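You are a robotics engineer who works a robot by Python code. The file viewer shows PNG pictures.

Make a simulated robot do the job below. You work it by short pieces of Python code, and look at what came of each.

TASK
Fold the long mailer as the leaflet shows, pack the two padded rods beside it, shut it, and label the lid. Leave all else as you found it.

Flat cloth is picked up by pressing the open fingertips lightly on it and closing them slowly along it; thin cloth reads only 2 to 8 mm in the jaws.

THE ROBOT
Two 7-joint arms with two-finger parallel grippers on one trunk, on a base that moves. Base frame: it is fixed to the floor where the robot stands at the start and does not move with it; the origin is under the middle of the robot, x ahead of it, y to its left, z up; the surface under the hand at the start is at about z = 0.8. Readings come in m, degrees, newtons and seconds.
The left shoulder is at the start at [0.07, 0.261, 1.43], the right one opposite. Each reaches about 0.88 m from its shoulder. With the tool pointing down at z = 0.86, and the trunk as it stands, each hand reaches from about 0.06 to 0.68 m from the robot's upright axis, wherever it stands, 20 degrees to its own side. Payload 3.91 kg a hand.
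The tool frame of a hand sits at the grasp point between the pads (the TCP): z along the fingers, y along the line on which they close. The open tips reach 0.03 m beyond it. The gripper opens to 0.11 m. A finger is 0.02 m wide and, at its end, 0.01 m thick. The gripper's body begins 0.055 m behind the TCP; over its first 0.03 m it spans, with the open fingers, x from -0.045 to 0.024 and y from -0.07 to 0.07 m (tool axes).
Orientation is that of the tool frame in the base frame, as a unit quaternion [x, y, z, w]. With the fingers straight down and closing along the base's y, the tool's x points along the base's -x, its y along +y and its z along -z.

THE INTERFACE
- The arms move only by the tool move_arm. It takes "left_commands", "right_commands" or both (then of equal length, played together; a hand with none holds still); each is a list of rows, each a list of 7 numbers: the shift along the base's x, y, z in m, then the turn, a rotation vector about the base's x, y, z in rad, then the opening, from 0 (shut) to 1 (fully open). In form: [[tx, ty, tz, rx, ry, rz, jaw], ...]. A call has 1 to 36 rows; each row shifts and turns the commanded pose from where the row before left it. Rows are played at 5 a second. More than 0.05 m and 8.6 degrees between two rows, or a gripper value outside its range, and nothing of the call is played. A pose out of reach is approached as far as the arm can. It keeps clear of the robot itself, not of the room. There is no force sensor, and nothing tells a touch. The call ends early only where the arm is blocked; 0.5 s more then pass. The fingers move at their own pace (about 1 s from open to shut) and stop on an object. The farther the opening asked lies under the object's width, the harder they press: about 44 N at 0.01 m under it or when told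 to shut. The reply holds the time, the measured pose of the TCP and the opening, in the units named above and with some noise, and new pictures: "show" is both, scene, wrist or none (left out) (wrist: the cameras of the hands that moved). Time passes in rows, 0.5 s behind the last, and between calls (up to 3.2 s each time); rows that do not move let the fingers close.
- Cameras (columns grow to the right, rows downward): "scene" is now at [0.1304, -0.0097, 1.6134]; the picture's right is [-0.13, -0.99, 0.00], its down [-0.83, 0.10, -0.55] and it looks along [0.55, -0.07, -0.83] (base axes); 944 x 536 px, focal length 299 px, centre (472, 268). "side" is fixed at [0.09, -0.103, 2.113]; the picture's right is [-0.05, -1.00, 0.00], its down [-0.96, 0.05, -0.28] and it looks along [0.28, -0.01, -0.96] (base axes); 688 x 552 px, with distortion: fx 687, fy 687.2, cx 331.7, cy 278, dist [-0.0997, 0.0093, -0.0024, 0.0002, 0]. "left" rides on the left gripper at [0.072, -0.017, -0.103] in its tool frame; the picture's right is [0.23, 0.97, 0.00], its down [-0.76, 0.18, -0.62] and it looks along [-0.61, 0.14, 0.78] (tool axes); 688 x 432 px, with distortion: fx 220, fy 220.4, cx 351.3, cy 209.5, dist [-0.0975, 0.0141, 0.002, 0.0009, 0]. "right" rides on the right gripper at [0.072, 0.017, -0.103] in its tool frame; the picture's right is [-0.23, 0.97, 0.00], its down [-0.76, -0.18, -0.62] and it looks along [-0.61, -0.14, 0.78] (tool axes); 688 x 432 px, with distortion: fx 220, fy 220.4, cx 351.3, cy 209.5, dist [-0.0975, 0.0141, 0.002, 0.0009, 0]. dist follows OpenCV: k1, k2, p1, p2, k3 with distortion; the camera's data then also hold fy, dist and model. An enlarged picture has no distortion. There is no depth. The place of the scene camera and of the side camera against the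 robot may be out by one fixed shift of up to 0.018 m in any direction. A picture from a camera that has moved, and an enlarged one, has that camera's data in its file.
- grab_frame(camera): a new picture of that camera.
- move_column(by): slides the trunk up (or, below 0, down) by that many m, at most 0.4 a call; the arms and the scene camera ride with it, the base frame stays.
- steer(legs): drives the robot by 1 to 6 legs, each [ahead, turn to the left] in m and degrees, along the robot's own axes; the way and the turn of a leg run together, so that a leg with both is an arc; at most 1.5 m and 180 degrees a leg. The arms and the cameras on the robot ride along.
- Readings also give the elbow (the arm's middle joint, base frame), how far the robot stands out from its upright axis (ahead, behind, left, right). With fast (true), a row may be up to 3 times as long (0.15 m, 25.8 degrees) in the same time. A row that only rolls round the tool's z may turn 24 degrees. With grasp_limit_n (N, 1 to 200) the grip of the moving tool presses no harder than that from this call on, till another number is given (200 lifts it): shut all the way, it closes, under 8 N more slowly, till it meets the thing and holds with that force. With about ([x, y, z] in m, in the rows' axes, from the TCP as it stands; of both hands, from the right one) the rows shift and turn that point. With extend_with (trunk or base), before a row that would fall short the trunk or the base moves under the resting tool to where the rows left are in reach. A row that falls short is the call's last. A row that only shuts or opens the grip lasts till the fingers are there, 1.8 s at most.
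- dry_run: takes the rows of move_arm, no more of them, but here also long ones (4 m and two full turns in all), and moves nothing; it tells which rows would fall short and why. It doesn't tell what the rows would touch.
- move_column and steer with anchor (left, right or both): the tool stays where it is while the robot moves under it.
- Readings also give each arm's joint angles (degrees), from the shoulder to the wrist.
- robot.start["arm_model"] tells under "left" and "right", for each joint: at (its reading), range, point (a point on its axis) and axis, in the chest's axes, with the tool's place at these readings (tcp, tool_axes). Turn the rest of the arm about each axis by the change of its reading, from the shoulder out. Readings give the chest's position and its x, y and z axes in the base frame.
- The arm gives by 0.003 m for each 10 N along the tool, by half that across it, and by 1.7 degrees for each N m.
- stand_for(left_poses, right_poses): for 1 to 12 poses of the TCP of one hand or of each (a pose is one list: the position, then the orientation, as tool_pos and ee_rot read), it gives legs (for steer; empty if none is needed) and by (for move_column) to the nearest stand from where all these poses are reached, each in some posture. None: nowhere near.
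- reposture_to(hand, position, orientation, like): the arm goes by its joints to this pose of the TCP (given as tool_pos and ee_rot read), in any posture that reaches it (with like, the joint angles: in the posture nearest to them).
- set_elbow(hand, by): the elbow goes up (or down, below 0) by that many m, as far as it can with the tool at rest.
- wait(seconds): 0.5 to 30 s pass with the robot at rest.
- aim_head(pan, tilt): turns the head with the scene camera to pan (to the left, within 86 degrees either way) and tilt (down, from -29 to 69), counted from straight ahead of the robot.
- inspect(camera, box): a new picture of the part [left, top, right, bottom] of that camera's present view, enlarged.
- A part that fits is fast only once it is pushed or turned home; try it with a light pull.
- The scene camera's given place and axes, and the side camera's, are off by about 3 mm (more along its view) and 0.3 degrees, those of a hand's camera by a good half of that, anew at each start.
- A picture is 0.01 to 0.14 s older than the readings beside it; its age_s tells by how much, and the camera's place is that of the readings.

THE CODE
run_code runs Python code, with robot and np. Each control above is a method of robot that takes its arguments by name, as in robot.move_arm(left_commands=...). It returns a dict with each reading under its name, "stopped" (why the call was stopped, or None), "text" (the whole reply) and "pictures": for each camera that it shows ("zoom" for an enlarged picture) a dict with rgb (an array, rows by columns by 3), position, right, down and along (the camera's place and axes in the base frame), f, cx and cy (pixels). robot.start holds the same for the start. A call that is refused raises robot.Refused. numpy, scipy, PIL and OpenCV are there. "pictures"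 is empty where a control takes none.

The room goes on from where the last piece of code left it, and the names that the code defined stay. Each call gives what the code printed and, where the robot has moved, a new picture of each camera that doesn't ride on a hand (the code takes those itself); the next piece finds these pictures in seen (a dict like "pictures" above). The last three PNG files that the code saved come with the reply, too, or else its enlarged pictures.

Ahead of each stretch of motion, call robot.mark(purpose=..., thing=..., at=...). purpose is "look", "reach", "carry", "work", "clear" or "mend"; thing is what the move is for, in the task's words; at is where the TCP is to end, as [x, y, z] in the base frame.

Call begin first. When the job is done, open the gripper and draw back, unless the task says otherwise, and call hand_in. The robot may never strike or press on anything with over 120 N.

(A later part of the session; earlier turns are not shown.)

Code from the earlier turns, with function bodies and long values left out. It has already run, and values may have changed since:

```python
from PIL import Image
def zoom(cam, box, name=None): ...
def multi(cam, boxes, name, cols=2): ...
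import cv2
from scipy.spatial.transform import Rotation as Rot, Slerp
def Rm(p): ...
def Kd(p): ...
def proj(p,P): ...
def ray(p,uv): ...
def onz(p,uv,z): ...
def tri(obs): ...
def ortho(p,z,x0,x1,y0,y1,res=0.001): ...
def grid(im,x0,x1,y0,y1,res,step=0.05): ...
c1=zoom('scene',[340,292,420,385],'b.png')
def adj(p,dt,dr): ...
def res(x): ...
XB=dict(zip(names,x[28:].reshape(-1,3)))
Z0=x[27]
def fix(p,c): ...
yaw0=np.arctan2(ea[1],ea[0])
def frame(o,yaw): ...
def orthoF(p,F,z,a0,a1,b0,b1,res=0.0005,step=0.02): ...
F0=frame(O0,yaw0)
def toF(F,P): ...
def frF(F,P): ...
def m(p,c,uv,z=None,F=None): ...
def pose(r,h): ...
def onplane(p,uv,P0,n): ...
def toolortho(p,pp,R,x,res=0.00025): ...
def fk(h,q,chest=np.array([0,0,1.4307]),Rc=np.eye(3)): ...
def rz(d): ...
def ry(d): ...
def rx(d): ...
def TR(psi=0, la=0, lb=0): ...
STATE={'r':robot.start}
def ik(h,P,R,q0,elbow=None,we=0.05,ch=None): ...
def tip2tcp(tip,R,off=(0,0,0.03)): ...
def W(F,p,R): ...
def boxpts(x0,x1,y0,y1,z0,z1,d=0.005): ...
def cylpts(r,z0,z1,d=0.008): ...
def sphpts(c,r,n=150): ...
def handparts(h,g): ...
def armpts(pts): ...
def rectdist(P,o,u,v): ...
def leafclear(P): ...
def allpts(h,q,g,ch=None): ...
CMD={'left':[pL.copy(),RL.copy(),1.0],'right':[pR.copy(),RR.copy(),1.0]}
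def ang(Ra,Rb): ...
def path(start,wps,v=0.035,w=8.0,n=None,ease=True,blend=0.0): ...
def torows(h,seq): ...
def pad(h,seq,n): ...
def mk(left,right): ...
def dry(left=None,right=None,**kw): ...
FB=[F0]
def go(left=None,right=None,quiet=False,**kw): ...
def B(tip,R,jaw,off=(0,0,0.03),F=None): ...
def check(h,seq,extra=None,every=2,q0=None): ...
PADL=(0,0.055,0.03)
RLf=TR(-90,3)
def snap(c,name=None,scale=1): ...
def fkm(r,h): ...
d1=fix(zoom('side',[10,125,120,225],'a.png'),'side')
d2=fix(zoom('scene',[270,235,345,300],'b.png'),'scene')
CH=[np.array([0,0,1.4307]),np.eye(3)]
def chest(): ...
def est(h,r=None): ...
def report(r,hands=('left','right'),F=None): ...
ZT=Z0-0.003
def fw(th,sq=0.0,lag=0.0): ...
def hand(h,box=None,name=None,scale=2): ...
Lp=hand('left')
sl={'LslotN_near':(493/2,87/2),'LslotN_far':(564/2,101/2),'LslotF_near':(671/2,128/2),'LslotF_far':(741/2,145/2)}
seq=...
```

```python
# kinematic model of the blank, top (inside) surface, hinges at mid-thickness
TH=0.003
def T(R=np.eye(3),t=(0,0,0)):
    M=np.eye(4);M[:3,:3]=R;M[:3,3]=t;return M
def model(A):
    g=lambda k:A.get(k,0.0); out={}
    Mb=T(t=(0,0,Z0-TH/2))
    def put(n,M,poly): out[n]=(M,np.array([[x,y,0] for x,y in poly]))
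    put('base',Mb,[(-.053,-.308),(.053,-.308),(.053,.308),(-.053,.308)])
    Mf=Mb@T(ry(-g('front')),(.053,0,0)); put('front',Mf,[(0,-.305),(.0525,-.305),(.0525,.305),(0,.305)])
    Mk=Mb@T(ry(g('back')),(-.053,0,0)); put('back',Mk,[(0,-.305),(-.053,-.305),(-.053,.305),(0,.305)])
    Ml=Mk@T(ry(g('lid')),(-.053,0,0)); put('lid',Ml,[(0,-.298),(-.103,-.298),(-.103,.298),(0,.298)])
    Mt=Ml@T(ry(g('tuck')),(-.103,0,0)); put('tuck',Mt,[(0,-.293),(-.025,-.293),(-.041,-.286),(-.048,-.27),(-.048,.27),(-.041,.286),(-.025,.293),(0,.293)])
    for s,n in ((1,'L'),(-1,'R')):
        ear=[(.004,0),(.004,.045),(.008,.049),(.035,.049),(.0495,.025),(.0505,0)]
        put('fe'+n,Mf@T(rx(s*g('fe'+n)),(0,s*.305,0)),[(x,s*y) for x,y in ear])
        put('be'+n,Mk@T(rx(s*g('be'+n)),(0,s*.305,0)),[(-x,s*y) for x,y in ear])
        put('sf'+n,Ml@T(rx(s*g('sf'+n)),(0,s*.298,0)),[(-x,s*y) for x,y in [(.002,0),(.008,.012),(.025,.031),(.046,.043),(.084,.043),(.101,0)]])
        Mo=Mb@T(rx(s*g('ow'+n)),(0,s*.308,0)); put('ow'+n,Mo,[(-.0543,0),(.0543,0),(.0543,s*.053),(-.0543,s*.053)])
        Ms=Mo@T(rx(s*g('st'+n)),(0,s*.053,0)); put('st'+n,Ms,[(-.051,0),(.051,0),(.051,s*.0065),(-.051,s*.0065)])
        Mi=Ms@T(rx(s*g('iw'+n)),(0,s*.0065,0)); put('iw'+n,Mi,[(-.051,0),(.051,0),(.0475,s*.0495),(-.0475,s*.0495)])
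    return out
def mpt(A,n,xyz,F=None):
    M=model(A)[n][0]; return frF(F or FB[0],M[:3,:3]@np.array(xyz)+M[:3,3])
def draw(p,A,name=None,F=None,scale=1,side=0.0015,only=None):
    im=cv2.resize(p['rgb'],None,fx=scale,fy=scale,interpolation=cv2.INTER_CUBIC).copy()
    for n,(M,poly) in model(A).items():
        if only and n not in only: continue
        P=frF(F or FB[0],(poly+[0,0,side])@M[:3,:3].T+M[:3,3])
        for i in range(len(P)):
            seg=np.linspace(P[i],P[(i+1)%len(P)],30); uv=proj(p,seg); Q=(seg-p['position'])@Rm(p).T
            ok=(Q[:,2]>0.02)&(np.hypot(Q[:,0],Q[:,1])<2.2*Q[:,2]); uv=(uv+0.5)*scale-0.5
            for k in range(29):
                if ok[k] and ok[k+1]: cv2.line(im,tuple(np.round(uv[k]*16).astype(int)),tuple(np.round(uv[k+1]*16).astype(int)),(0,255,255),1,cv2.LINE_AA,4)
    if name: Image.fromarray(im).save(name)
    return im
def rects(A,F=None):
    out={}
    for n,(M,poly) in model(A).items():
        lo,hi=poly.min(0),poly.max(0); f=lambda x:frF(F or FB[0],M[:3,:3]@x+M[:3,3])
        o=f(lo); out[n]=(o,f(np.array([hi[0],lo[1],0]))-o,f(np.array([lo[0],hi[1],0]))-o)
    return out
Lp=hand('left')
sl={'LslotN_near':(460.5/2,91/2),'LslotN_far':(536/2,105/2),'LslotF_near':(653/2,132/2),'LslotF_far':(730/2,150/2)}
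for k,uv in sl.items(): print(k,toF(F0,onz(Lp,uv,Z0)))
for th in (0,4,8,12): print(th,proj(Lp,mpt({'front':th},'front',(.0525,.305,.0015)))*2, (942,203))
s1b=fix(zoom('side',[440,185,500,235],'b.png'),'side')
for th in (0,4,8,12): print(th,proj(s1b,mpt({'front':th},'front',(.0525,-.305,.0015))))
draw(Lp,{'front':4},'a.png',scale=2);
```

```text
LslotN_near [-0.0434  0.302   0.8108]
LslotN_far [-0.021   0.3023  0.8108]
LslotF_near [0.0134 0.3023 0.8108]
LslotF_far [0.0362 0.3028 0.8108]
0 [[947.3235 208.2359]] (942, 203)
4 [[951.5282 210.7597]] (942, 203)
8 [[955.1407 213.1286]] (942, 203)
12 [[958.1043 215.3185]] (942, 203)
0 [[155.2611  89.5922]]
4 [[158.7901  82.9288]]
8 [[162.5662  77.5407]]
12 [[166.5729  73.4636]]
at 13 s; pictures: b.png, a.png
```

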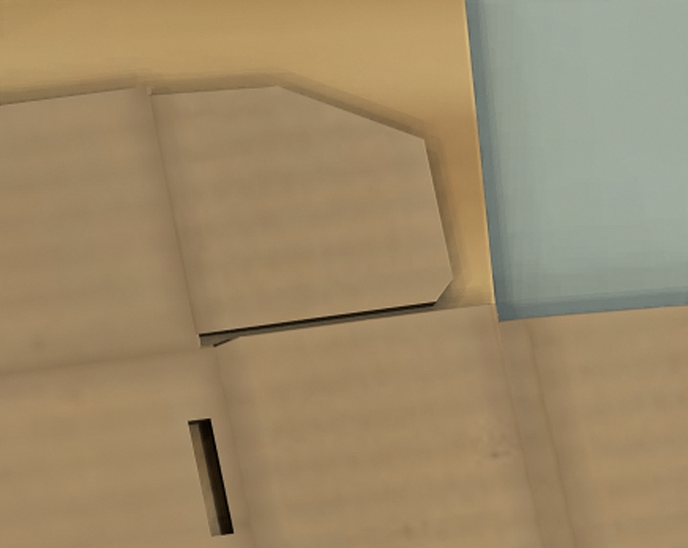

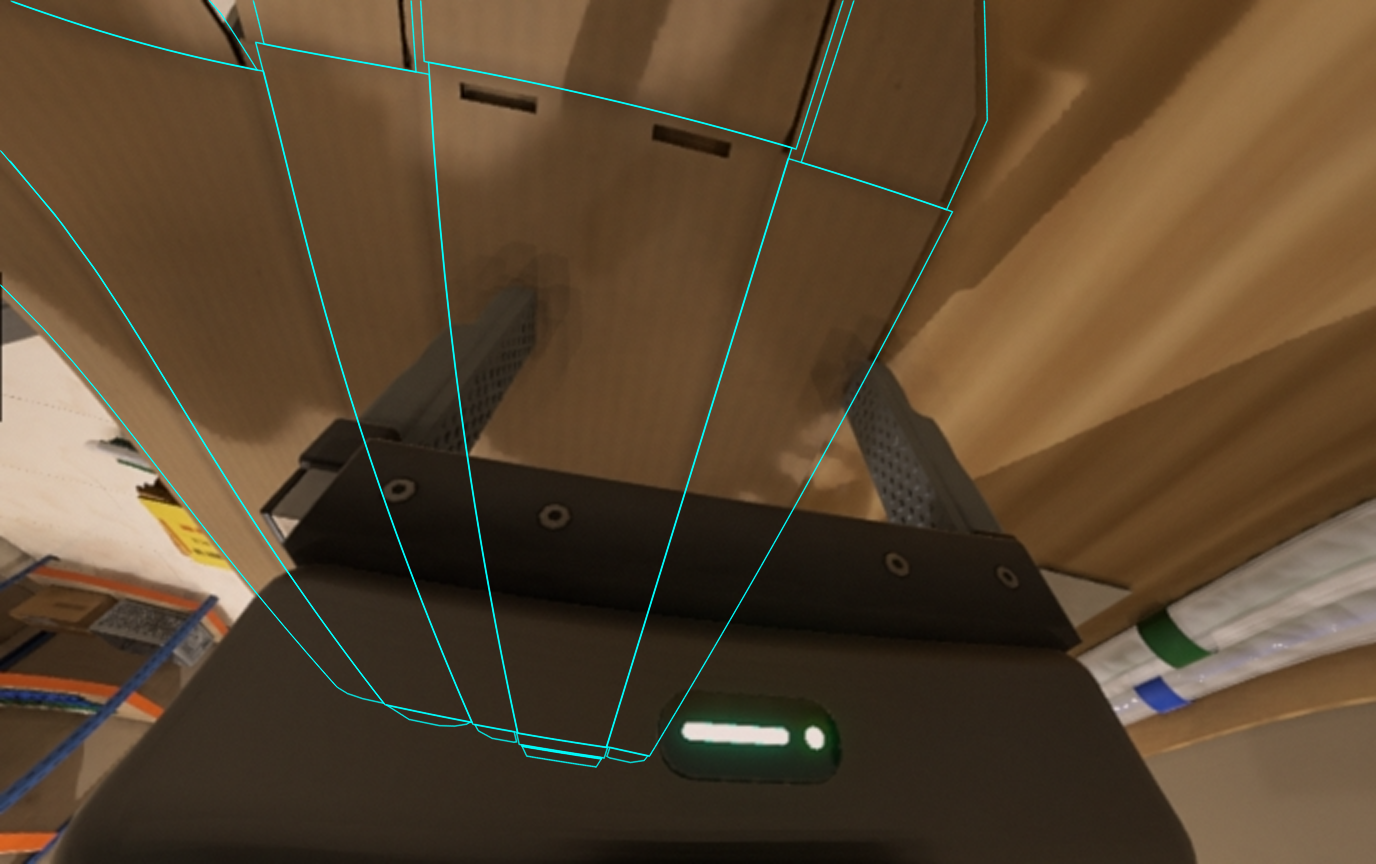

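```python
e1=fix(zoom('side',[0,290,180,400],'a.png'),'side'); e2=fix(zoom('scene',[140,340,400,440],'b.png'),'scene')
Image.fromarray(np.hstack([orthoF(fix(zoom('scene',[340,292,420,385]),'scene'),F0,Z0,-0.13,0.12,0.24,0.40,0.0004),orthoF(fix(c1,'scene'),F0,Z0,-0.13,0.12,0.24,0.40,0.0004)])).save('c.png')
```

```text
at 13 s; pictures: a.png, b.png, c.png
```

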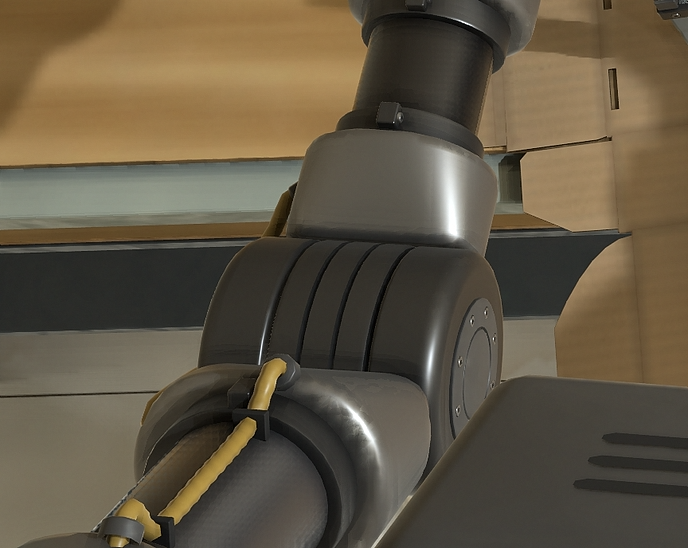

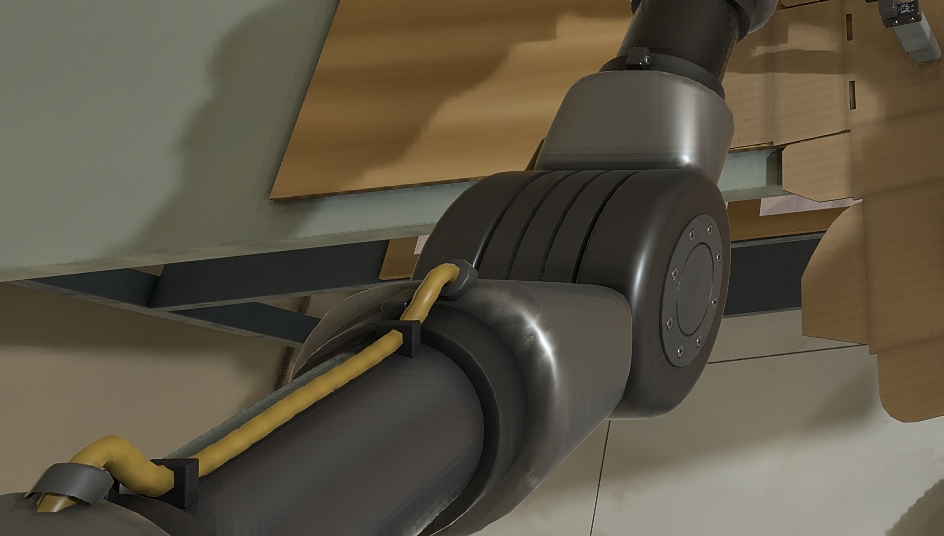

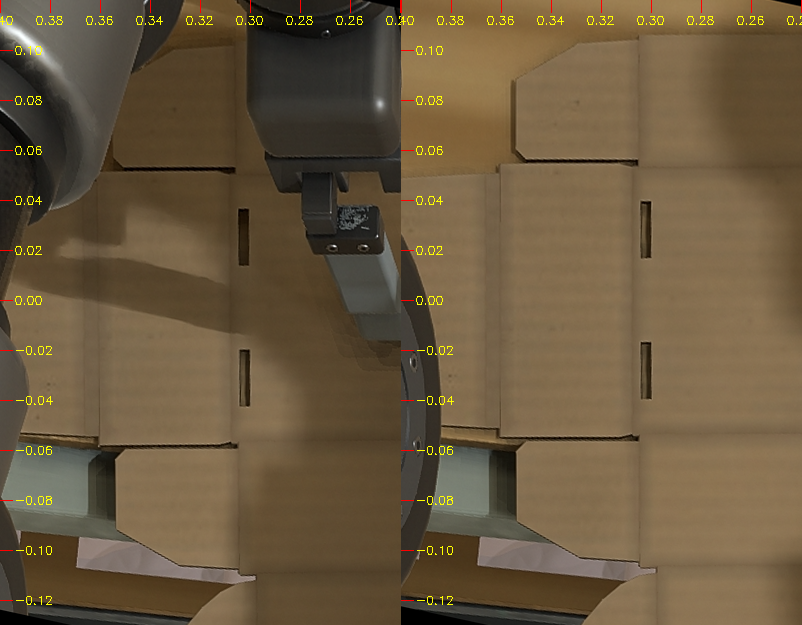

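```python
F1=frame(frF(F0,[-0.0013,0,0]),yaw0+np.radians(0.32)); FB[0]=F1
def lidgrip(A,s=0.062,bt=0.275,yaw=0,jaw=0.0,dz=0):
    M=model(A)['lid'][0]; Rl=rz(yaw)@TR(0,0,90)
    R=M[:3,:3]@Rl; tip=M[:3,:3]@np.array([-s,bt,dz])+M[:3,3]
    return B(tip,R,jaw)
for dz in (0,-0.06,-0.1):
  ch=(np.array([0,0,1.4307+dz]),np.eye(3))
  for yaw in (0,15):
    q=np.array([0,20,0,30,-60,-30,-30.])
    for A in ({},{'back':30},{'back':60},{'back':115,'lid':-55}):
        P,R,j=lidgrip(A,yaw=yaw); q,e,er,pts=ik('left',P,R,q,ch=ch)
        print(dz,yaw,A,P.round(3),q.round(0),round(e,4),round(er,1),pts[3].round(2))
```

```text
0 0 {} [0.307 0.211 0.809] [  16.   10.  104.    3.  -39. -105.  -34.] 0.0 0.0 [0.16 0.35 1.07]
0 0 {'back': 30} [0.322 0.212 0.867] [  18.    9.  117.    3.  -65. -114.   24.] 0.0218 0.0 [0.17 0.34 1.07]
0 0 {'back': 60} [0.364 0.216 0.909] [  23.    9.  117.    3.  -66. -114.   60.] 0.0407 0.0 [0.2  0.35 1.08]
0 0 {'back': 115, 'lid': -55} [0.413 0.221 0.911] [  27.    9.  117.    3.  -65. -114.   64.] 0.0175 0.0 [0.22 0.35 1.1 ]
0 15 {} [0.299 0.209 0.809] [ 13.  24. -56.  28. -54.  75.  62.] 0.0 0.0 [0.16 0.39 1.09]
0 15 {'back': 30} [0.316 0.211 0.871] [ -4.  33. -24.  69. -56.  38. 107.] 0.0 0.0 [0.07 0.45 1.1 ]
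0 15 {'back': 60} [0.36  0.215 0.916] [ -0.  34. -17.  77. -65.  26. 144.] 0.0 0.0 [0.1  0.46 1.11]
0 15 {'back': 115, 'lid': -55} [0.409 0.219 0.918] [  9.  33. -21.  68. -67.  28. 143.] 0.0 0.0 [0.15 0.46 1.12]
-0.06 0 {} [0.307 0.211 0.809] [  16.    8.  117.    3.  -66. -114.   -7.] 0.03 0.0 [0.16 0.34 1.01]
-0.06 0 {'back': 30} [0.322 0.212 0.867] [  20.    8.  117.    3.  -67. -114.   29.] 0.0758 0.1 [0.18 0.34 1.02]
-0.06 0 {'back': 60} [0.364 0.216 0.909] [  26.    8.  117.    3.  -68. -114.   65.] 0.092 0.1 [0.22 0.34 1.03]
-0.06 0 {'back': 115, 'lid': -55} [0.413 0.221 0.911] [  30.    9.  117.    3.  -67. -114.   69.] 0.0665 0.1 [0.24 0.35 1.04]
-0.06 15 {} [0.299 0.209 0.809] [ -1.  23.  -9.  48. -83.  37.  52.] 0.0 0.0 [0.09 0.41 1.02]
-0.06 15 {'back': 30} [0.316 0.211 0.871] [-11.  21.   9.  81. -82.  17. 106.] 0.0 0.0 [0.03 0.4  1.02]
-0.06 15 {'back': 60} [0.36  0.215 0.916] [ -4.  25.   7.  89. -83.  13. 150.] 0.0 0.0 [0.08 0.42 1.03]
-0.06 15 {'back': 115, 'lid': -55} [0.409 0.219 0.918] [  4.  26.   3.  81. -83.  13. 149.] 0.0 0.0 [0.13 0.43 1.03]
-0.1 0 {} [0.307 0.211 0.809] [  18.    8.  117.    3.  -67. -114.   -4.] 0.0665 0.1 [0.17 0.34 0.97]
-0.1 0 {'back': 30} [0.322 0.212 0.867] [  22.    8.  117.    3.  -69. -114.   32.] 0.1111 0.1 [0.19 0.34 0.98]
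-0.1 0 {'back': 60} [0.364 0.216 0.909] [  28.    8.  117.    3.  -69. -114.   69.] 0.1251 0.1 [0.23 0.34 1.  ]
-0.1 0 {'back': 115, 'lid': -55} [0.413 0.221 0.911] [  33.    9.  117.    3.  -68. -114.   72.] 0.0979 0.1 [0.26 0.35 1.01]
-0.1 15 {} [0.299 0.209 0.809] [ -9.  22.   4.  67. -83.  28.  64.] 0.0 0.0 [0.04 0.4  0.98]
-0.1 15 {'back': 30} [0.316 0.211 0.871] [-14.  20.  14.  92. -83.  16. 115.] 0.0 0.0 [0.02 0.4  0.98]
-0.1 15 {'back': 60} [0.36  0.215 0.916] [ -5.  26.   9.  99. -83.  13. 159.] 0.0 0.0 [0.07 0.43 0.99]
-0.1 15 {'back': 115, 'lid': -55} [0.409 0.219 0.918] [  3.  27.   5.  91. -83.  13. 158.] 0.0 0.0 [0.12 0.44 1.  ]
at 13 s; pictures: none, as the robot has not moved
```

```python
TABLE=(np.array([0.375,-0.545,0.80]),np.array([0.65,0,0]),np.array([0,1.7,0]))
def back_off(g,d,jaw=None): return (g[0]-g[1][:,2]*d,g[1],g[2] if jaw is None else jaw)
def simq(h,seq,q0=None,show=4,ch=None):
    q=np.array(q0 if q0 is not None else STATE['r'][h+'_joint angles'],float)
    for i,(P,R,j) in enumerate(seq):
        q,e,er,pts=ik(h,P,R,q,ch=ch)
        if i%show==0 or i==len(seq)-1: print('  ',i,q.round(0),round(e,4),round(er,1),pts[3].round(2))
    return q
for yaw in (15,28):
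    g=lidgrip({},s=0.06,bt=0.278,yaw=yaw,jaw=0.35)
    pre=back_off(g,0.075)
    Rmid=Slerp([0,1],Rot.from_matrix([CMD['left'][1],g[1]]))([0.3,0.75]).as_matrix()
    seqA=path(CMD['left'],[(frF(F1,[-0.03,0.28,0.915]),Rmid[0],0.8),(frF(F1,[-0.17,0.37,0.87]),Rmid[1],0.5),pre,g],v=0.03,w=8.2,blend=1)
    lift=[lidgrip({'front':0,'back':t},s=0.06,bt=0.278,yaw=yaw) for t in (15,30,45,60,75)]+[lidgrip({'back':t,'lid':l},s=0.06,bt=0.278,yaw=yaw) for t,l in ((90,-20),(105,-42),(118,-58))]
    print('yaw',yaw); simq('left',seqA+lift,show=3)
    dry(seqA,None)
    print(robot.dry_run(left_commands=torows('left',seqA+lift))['text'])
```

```text
yaw 15
   0 [ 24.  -3.  -0.  62. -44. -90. -37.] 0.0 0.0 [0.25 0.24 1.1 ]
   3 [  21.  -17.   37.   77.  -45. -110.  -50.] 0.0 0.0 [0.23 0.17 1.1 ]
   6 [  16.  -20.   41.   87.   -0. -114.  -83.] 0.017 4.9 [0.19 0.15 1.09]
   9 [  18.  -22.   65.   83.   -0. -114.  -85.] 0.0412 11.1 [0.2  0.15 1.09]
   12 [  17.   15.  112.    3.  -83. -114.   -7.] 0.0298 1.6 [0.16 0.39 1.08]
   15 [  11.   13.  127.    4.  -62. -113.  -18.] 0.0 0.0 [0.12 0.37 1.07]
   18 [  12.    6.  126.    8.  -58. -109.  -20.] 0.0 0.0 [0.13 0.33 1.06]
   21 [  15.    7.  129.    3.  -83. -114.   38.] 0.027 4.7 [0.14 0.33 1.07]
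   24 [  26.   10.  115.    3.  -83. -114.   95.] 0.0429 7.0 [0.22 0.35 1.1 ]
   27 [  26.   10.  115.    3.  -83. -111.   80.] 0.0247 6.7 [0.22 0.36 1.1 ]
left n 20 max step 0.0253 8.0
left hand would fall short: row 6, 7, 8, 9, 10, 11, 12, 13, 14, 15, 16, 17, 18, 19, 20 (row 6: the arm would meet the robot's body; short by 0.019 m and 7.0 degrees; another posture of the arm reaches the last pose; with extend_with the robot looks for a place from which the rows are in reach)
left hand would fall short: row 6, 7, 8, 9, 10, 11, 12, 13, 14, 15, 16, 17, 18, 19, 20, 21, 22, 23, 24, 25, 26, 27, 28 (row 6: the arm would meet the robot's body; short by 0.019 m and 7.0 degrees; another posture of the arm reaches the last pose; with extend_with the robot looks for a place from which the rows are in reach)
yaw 28
   0 [ 24.  -3.  -1.  62. -44. -90. -37.] 0.0 0.0 [0.25 0.24 1.1 ]
   3 [  21.  -17.   37.   77.  -46. -108.  -49.] 0.0 0.0 [0.22 0.16 1.1 ]
   6 [  16.  -22.   42.   89.   -0. -114.  -83.] 0.009 2.7 [0.19 0.14 1.09]
   9 [  19.  -22.   63.   85.   10. -114.  -92.] 0.0348 7.7 [0.2  0.14 1.09]
   12 [  24.  -20.   92.   79.   -0. -114.  -86.] 0.056 13.3 [0.22 0.16 1.1 ]
   15 [  19.   16.   87.    3.   80. -114. -154.] 0.0111 0.0 [0.19 0.39 1.1 ]
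   18 [  16.   11.  101.    8.   69. -112. -139.] 0.0 0.0 [0.17 0.36 1.08]
   21 [  20.   12.  108.    3.   83. -101. -136.] 0.019 5.2 [0.19 0.37 1.09]
   24 [  35.   12.   81.    3.   83. -103.  -77.] 0.0642 17.5 [0.28 0.37 1.13]
   27 [ 40.  13.  86.   3.  83. -93. -69.] 0.0555 15.1 [0.3  0.37 1.16]
   28 [ 40.  14.  94.   3.  83. -86. -72.] 0.0509 13.8 [0.3  0.38 1.15]
left n 21 max step 0.0254 8.0
left hand would fall short: row 4, 5, 6, 7, 8, 9, 10, 11, 12, 13 (row 4: the arm would meet the robot's body; short by 0.021 m and 8.0 degrees; another posture of the arm reaches the last pose; with extend_with the robot looks for a place from which the rows are in reach)
left hand would fall short: row 4, 5, 6, 7, 8, 9, 10, 11, 12, 13, 14, 15, 16, 17, 18, 19, 20, 21, 22, 23, 24, 25, 26, 27, 28, 29 (row 4: the arm would meet the robot's body; short by 0.021 m and 8.0 degrees; another posture of the arm reaches the last pose; with extend_with the robot looks for a place from which the rows are in reach)
at 13 s; pictures: scene, side
```

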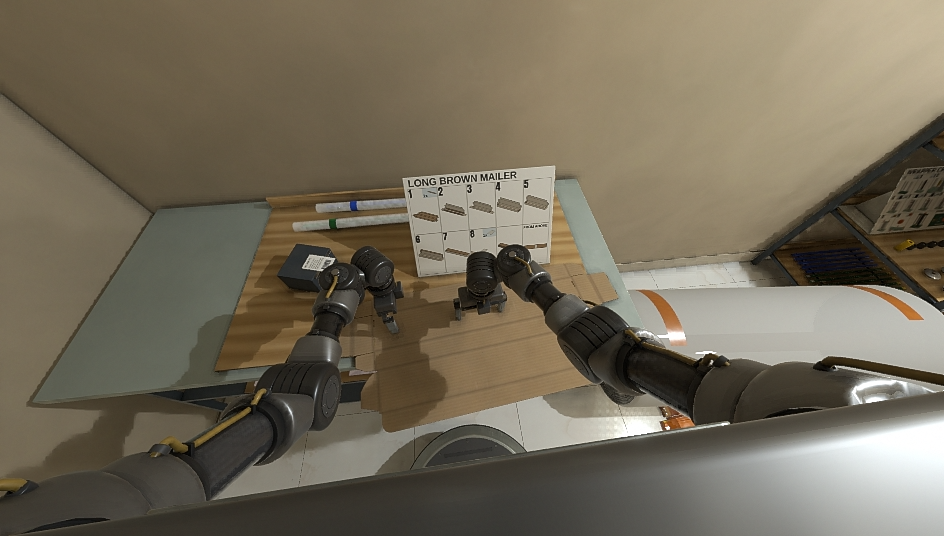

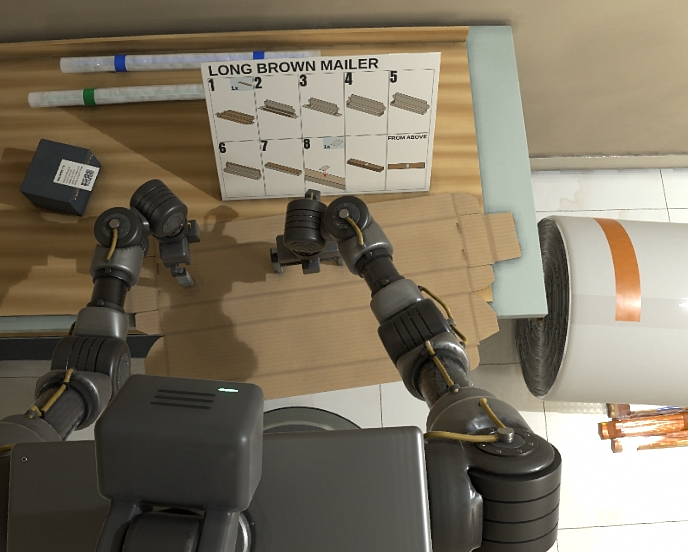

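```python
print('disp',tri([(d1,(213,79)),(d2,(381,72))]),tri([(d1,(97,358)),(d2,(216,334))]),tri([(d1,(331,191)),(d2,(488,162))]),tri([(d1,(284,314)),(d2,(421,276))]))
DISP=(np.array([0.60,0.32,0.90]),np.array([0.17,0,0]),np.array([0,0.17,0]))
def jpath(h,qs,n=12):
    out=[]
    for q0,q1 in zip(qs[:-1],qs[1:]):
        for s in np.linspace(0,1,n+1)[1:]:
            p,R,_,_=fk(h,np.array(q0)+(np.array(q1)-np.array(q0))*s,*CH); out.append((p,R))
    return out
yaw=22
g=lidgrip({},s=0.06,bt=0.278,yaw=yaw,jaw=0.35); pre=back_off(g,0.075)
qg,e,er,pts=ik('left',g[0],g[1],[5,25,-30,40,-55,55,60]); print('g',qg.round(0),e,er)
qp,e,er,pts=ik('left',pre[0],pre[1],qg); print('pre',qp.round(0),e,er)
q0=np.array(STATE['r']['left_joint angles'])
for p,R in jpath('left',[q0,qp]): print(toF(F1,p+R@[0,0,.03]).round(3),(F1[1].T@R)[:,2].round(2))
```

```text
disp (array([0.7642, 0.4534, 0.8844]), [0.0002, 0.0002]) (array([0.655 , 0.489 , 0.8815]), [0.0005, 0.0005]) (array([0.7159, 0.4064, 0.8852]), [0.0001, 0.0001]) (array([0.6663, 0.4197, 0.8874]), [0.0003, 0.0003])
g [  5.  25. -41.  36. -53.  66.  63.] 4.7141395547668517e-07 0.00018866991639125471
pre [  5.  31. -51.  33. -47.  79.  67.] 4.594151321475854e-07 0.0001786431241974556
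[0.045 0.229 0.793] [ 0.02 -0.12 -0.99]
[0.038 0.216 0.768] [ 0.08 -0.24 -0.97]
[0.026 0.206 0.748] [ 0.13 -0.36 -0.92]
[0.008 0.2   0.734] [ 0.16 -0.48 -0.86]
[-0.014  0.198  0.725] [ 0.18 -0.59 -0.78]
[-0.039  0.201  0.722] [ 0.2  -0.69 -0.69]
[-0.066  0.21   0.724] [ 0.21 -0.78 -0.59]
[-0.093  0.225  0.732] [ 0.23 -0.85 -0.48]
[-0.121  0.246  0.745] [ 0.25 -0.9  -0.36]
[-0.147  0.274  0.763] [ 0.29 -0.93 -0.24]
[-0.172  0.308  0.784] [ 0.33 -0.94 -0.12]
[-0.194  0.348  0.809] [ 0.37 -0.93 -0.  ]
at 13 s; pictures: none, as the robot has not moved
```

```python
def tipw(tip,Rw,jaw,F=None): return (frF(F or FB[0],tip)-Rw@[0,0,0.03],Rw,jaw)
jp=jpath('left',[q0,qp]); pre=back_off(g,0.09)
wps=[tipw([0.01,0.25,0.855],jp[2][1],0.85),tipw([-0.07,0.285,0.868],jp[5][1],0.6),tipw([-0.16,0.345,0.855],jp[8][1],0.4),tipw([-0.197,0.37,0.825],jp[10][1],0.35),pre,g]
seqA=path(CMD['left'],wps,v=0.028,w=8.2,blend=0.7)
def G(A,jaw=0.0): return lidgrip(A,s=0.06,bt=0.278,yaw=yaw,jaw=jaw)
qq=simq('left',seqA,show=2)
ex=dict(table=TABLE,disp=DISP,**{k:v for k,v in rects({}).items() if k in('lid','sfL','tuck','beL','owL','iwL','base')})
check('left',seqA,ex)
def frontlift(th,jaw=0.0):
    # base and lid turned up about the front crease
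    P,R,j=G({},jaw); c=frF(FB[0],[0.053,0,Z0-TH/2]); Q=FB[0][1]@ry(th)@FB[0][1].T
    return (c+Q@(P-c),Q@R,j)
l1=[frontlift(t) for t in (15,30,45,55,30,0)]
l2=[G({'back':t}) for t in (15,30,45,60,75)]+[G({'back':t,'lid':l}) for t,l in ((90,-20),(105,-42),(118,-58))]
simq('left',l1+l2,qq,show=1)
print(len(seqA)); print(robot.dry_run(left_commands=torows('left',seqA+l1+l2[1::2]))['text'])
```

```text
0 [ 23.  -2.  -3.  63. -44. -87. -36.] 0.0 0.0 [0.25 0.25 1.09]
   2 [ 16.  -8.  15.  76. -49. -88. -37.] 0.0 0.0 [0.2  0.22 1.08]
   4 [ 14. -19.  41.  85. -57. -90. -43.] 0.0 0.0 [0.18 0.15 1.08]
   6 [  26.  -22.   78.   78.  -83. -100.  -36.] 0.0202 1.5 [0.24 0.15 1.11]
   8 [  43.  -22.  124.   85.  -81. -114.  -63.] 0.0139 2.5 [0.3  0.14 1.16]
   10 [  37.  -22.  115.   86.  -42. -114.  -82.] 0.0251 3.6 [0.28 0.14 1.13]
   12 [  28.  -22.  100.   86.   -2. -114.  -99.] 0.0362 8.8 [0.23 0.15 1.11]
   14 [  25.  -14.  105.   72.   -0. -114.  -93.] 0.055 10.7 [0.22 0.19 1.09]
   16 [  19.   18.   86.    3.   78. -114. -156.] 0.0098 0.0 [0.18 0.41 1.1 ]
   18 [  16.   15.   96.    6.   58. -114. -127.] 0.0 0.0 [0.16 0.39 1.09]
   20 [  18.   11.   97.    8.   64. -111. -132.] 0.0 0.0 [0.18 0.36 1.08]
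   22 [  20.    8.   99.   10.   66. -108. -134.] 0.0 0.0 [0.19 0.34 1.08]
 row 5 ik err 0.0028 0.4 [ 22. -22.  63.  82. -83. -96. -30.]
 row 6 ik err 0.0202 1.5 [  26.  -22.   78.   78.  -83. -100.  -36.]
 row 7 ik err 0.0159 2.9 [  40.  -22.  113.   80.  -83. -114.  -56.]
 row 8 ik err 0.0139 2.5 [  43.  -22.  124.   85.  -81. -114.  -63.]
 row 9 ik err 0.0189 3.2 [  41.  -22.  121.   87.  -63. -114.  -72.]
 row 10 ik err 0.0251 3.6 [  37.  -22.  115.   86.  -42. -114.  -82.]
 row 11 ik err 0.0319 4.7 [  31.  -22.  103.   85.  -15. -114.  -95.]
 row 12 ik err 0.0362 8.8 [  28.  -22.  100.   86.   -2. -114.  -99.]
 row 13 ik err 0.0439 11.6 [  27.  -20.  102.   83.   -0. -114.  -98.]
 row 14 ik err 0.055 10.7 [  25.  -14.  105.   72.   -0. -114.  -93.]
 row 15 ik err 0.0172 2.0 [  21.   18.   83.    3.   83. -114. -165.]
 row 16 ik err 0.0098 0.0 [  19.   18.   86.    3.   78. -114. -156.]
left end q [  20.    8.   99.   10.   66. -108. -134.] elbow [0.19  0.342 1.08 ]
  body-z -0.061@19; f+-z -0.036@19; arm-z -0.010@22; cam-z -0.008@19; body-sfL 0.011@22; f--z 0.017@0; f--base 0.018@0; f+-lid 0.019@21; f+-sfL 0.019@19; f--lid 0.019@21; f--sfL 0.019@19
   0 [  23.   11.   89.    3.   83. -114. -133.] 0.0309 5.6 [0.21 0.36 1.09]
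   1 [  28.   11.   83.    3.   83. -114. -113.] 0.0721 10.7 [0.25 0.36 1.11]
   2 [  36.   11.   75.    3.   83. -114.  -91.] 0.0959 14.0 [0.29 0.36 1.14]
   3 [  42.   11.   69.    3.   83. -114.  -75.] 0.0998 14.5 [0.32 0.36 1.17]
   4 [  28.   11.   83.    3.   83. -114. -113.] 0.0721 10.7 [0.25 0.36 1.11]
   5 [  20.    6.   94.   14.   66. -113. -133.] 0.0 0.0 [0.19 0.33 1.08]
   6 [  22.   11.   96.    3.   83. -106. -134.] 0.0128 3.5 [0.2  0.36 1.09]
   7 [  25.   11.   87.    3.   83. -111. -117.] 0.0332 9.0 [0.22 0.36 1.1 ]
   8 [  29.   11.   78.    3.   83. -113.  -98.] 0.047 12.8 [0.25 0.36 1.11]
   9 [  34.   11.   70.    3.   83. -114.  -78.] 0.0524 14.1 [0.28 0.36 1.13]
   10 [  39.   10.   63.    3.   83. -114.  -57.] 0.048 13.0 [0.31 0.36 1.16]
   11 [  40.   11.   68.    3.   83. -110.  -62.] 0.0466 12.7 [0.31 0.36 1.16]
   12 [  40.   12.   77.    3.   83. -104.  -69.] 0.0435 11.8 [0.31 0.37 1.15]
   13 [ 40.  12.  84.   3.  83. -98. -72.] 0.0388 10.6 [0.3  0.37 1.15]
23
every row is in reach
at 13 s; pictures: scene, side
```

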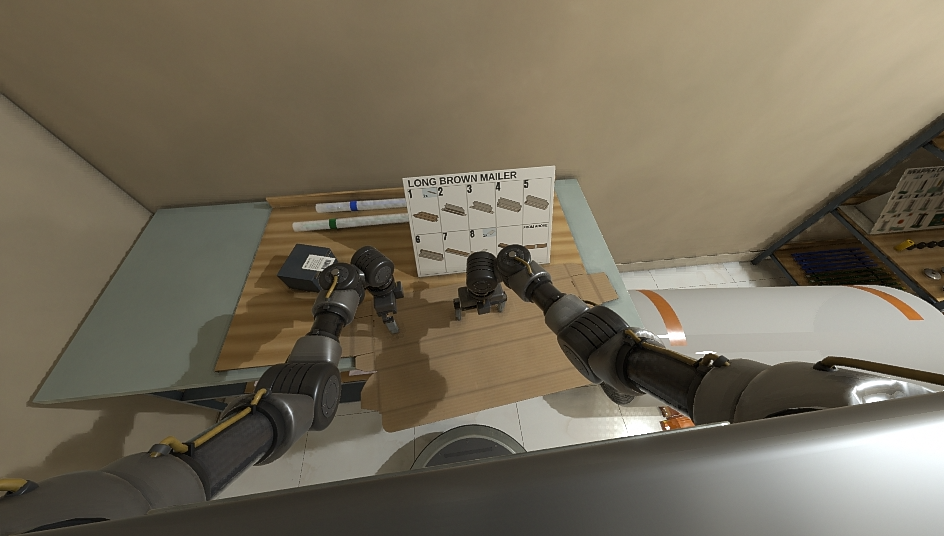

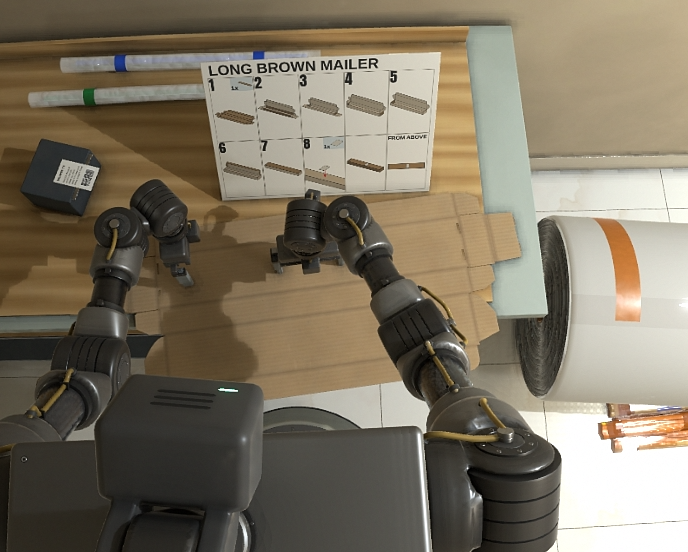

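```python
Rh=TR(180)
seqR=path(CMD['right'],[B([-0.006,0,Z0+0.012],Rh,1),B([0.02,-0.01,Z0+0.022],Rh,1),B([0.072,-0.03,Z0+0.015],Rh,1),B([0.072,-0.03,Z0-0.0065],Rh,1)],v=0.014,blend=0.5)
seqR=[tuple(CMD['right'])]*6+seqR
qr=check('right',seqR)
for th in (40,50,55,60):
    c=frF(FB[0],[0.053,0,Z0]); Q=FB[0][1]@ry(th)@FB[0][1].T
    A,_,_,_=allpts('right',qr,0.11)
    print(th,{k:round(rectdist(A,c+Q@(v[0]-c),Q@v[1],Q@v[2]).min(),3) for k,v in rects({}).items() if k in('base','back','lid','tuck','sfR')})
dry(seqA,seqR)
robot.mark(purpose='reach',thing='lid of the mailer (left), front wall (right)',at=[float(x) for x in seqA[-1][0]])
r=go(seqA,seqR)
hand('left',None,'a.png');
```

```text
right end q [  44.   -4.  -31.   26.  -40.  -61. -123.] elbow [ 0.348 -0.216  1.176]
  f+-z -0.007@16; f--z -0.007@16
40 {'base': np.float64(0.01), 'back': np.float64(0.057), 'lid': np.float64(0.097), 'tuck': np.float64(0.1), 'sfR': np.float64(0.196)}
50 {'base': np.float64(0.01), 'back': np.float64(0.043), 'lid': np.float64(0.074), 'tuck': np.float64(0.058), 'sfR': np.float64(0.177)}
55 {'base': np.float64(0.01), 'back': np.float64(0.036), 'lid': np.float64(0.054), 'tuck': np.float64(0.033), 'sfR': np.float64(0.171)}
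60 {'base': np.float64(0.01), 'back': np.float64(0.028), 'lid': np.float64(0.033), 'tuck': np.float64(0.01), 'sfR': np.float64(0.164)}
left n 23 max step 0.0267 7.8
right n 23 max step 0.013 0.2
every row is in reach
left tip [-0.1664  0.2785  0.8095] fk-cmd [-0.4  0.5  0.3] read-cmd [-1.2  0.7  0.1] rot [ 0.2 -0.4  0. ] w 0.039 q [9.6, 22.4, -44.6, 25.2, -62.8, 71.0, 51.8] elb [0.1496, 0.3825, 1.0812]
right tip [ 0.0748 -0.0295  0.8112] fk-cmd [2.8 0.5 6.9] read-cmd [2.1 1.6 6.9] rot [-0.1 -0.  -0.3] w 0.1099 q [43.8, -4.1, -31.0, 27.3, -41.2, -61.8, -121.4] elb [0.3529, -0.2191, 1.1767]
t 19.6 chest [-0.0038, 0.0003, 1.4294] stopped None
at 20 s; pictures: scene, side, a.png
```

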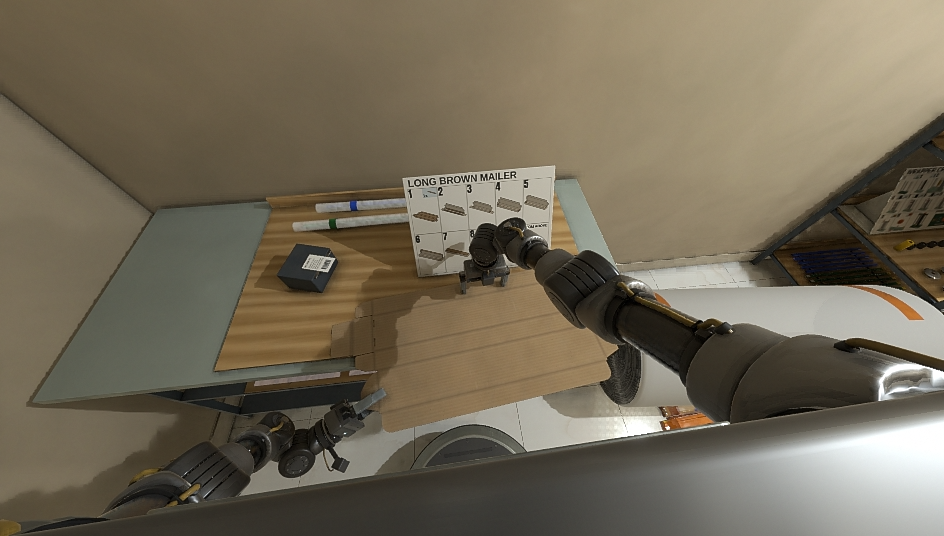

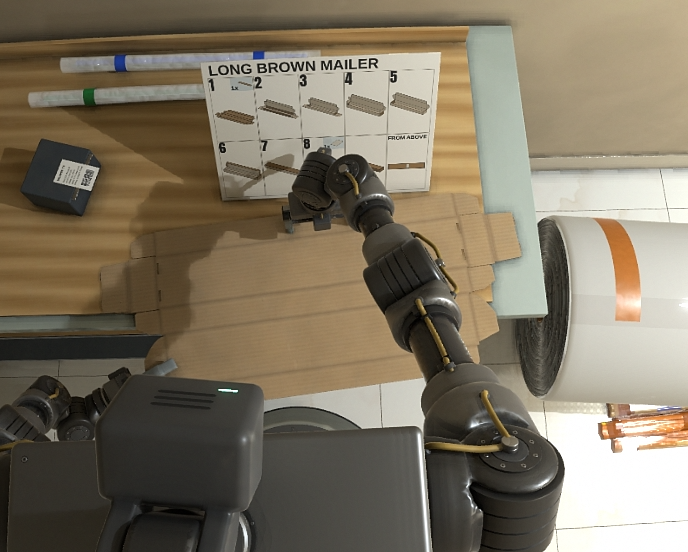

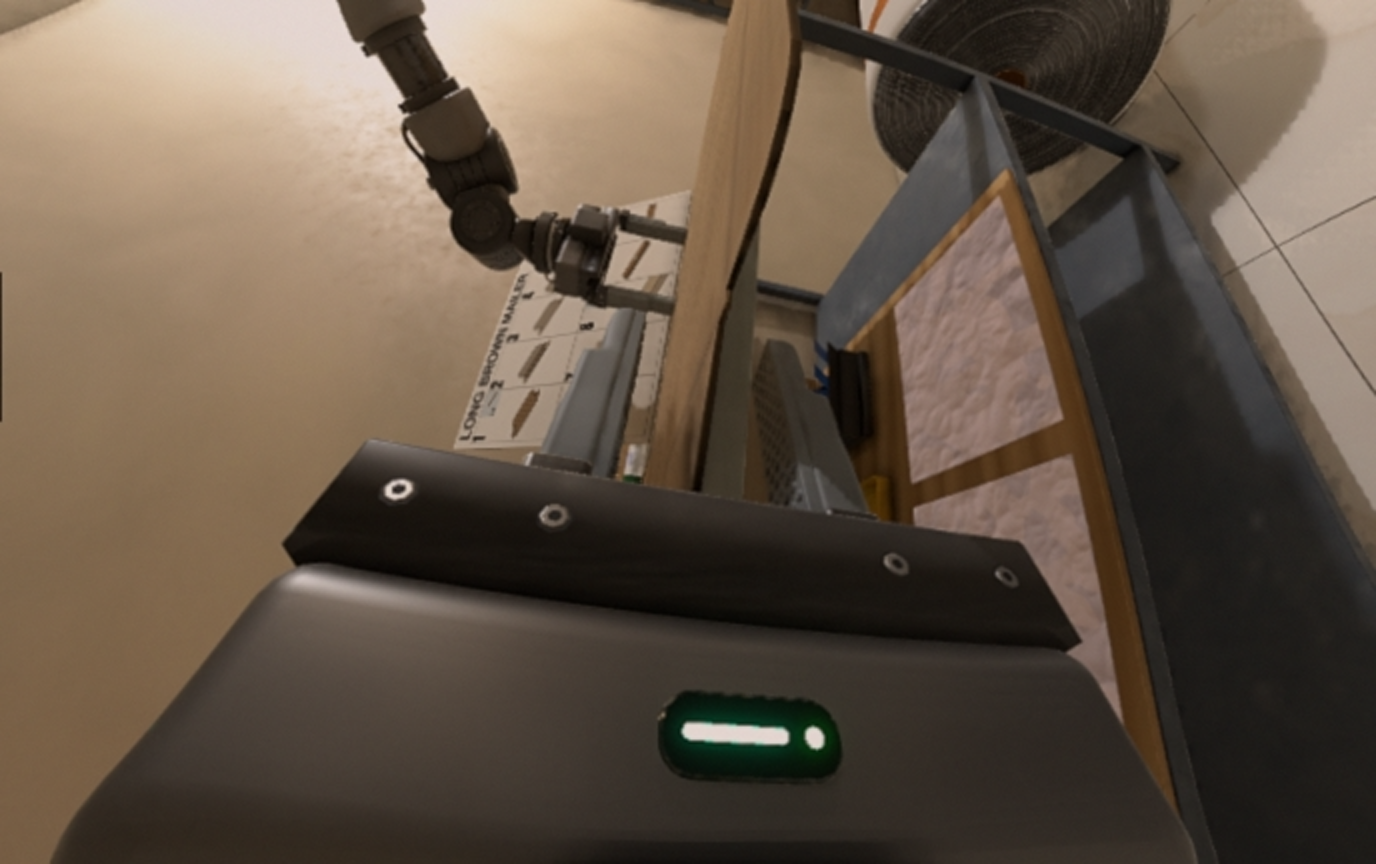

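```python
seq=[G({},0.0)]+[frontlift(t) for t in (3,8,14,20,26,32)]
robot.mark(purpose='work',thing='front crease of the mailer',at=[float(x) for x in seq[-1][0]])
r=go(seq)
hand('left',None,'a.png'); hand('right',None,'b.png');
```

```text
left tip [-0.1342  0.278   0.9246] fk-cmd [-1.2  0.  -0.6] read-cmd [-1.9  1.6 -0.6] rot [ 0.   0.6 -0.5] w 0.002 q [-13.2, 19.0, 12.3, 86.4, -77.2, 11.8, 113.1] elb [0.0174, 0.3886, 1.0783]
right tip [ 0.0746 -0.0288  0.8111] fk-cmd [2.7 1.1 6.8] read-cmd [2.4 1.6 7.1] rot [ 0.1  0.1 -0.2] w 0.1099 q [43.9, -4.2, -30.9, 27.0, -41.2, -61.7, -121.6] elb [0.3513, -0.2158, 1.1798]
t 21.9 chest [-0.002, 0.0017, 1.4296] stopped None
at 22 s; pictures: scene, side, a.png, b.png
```

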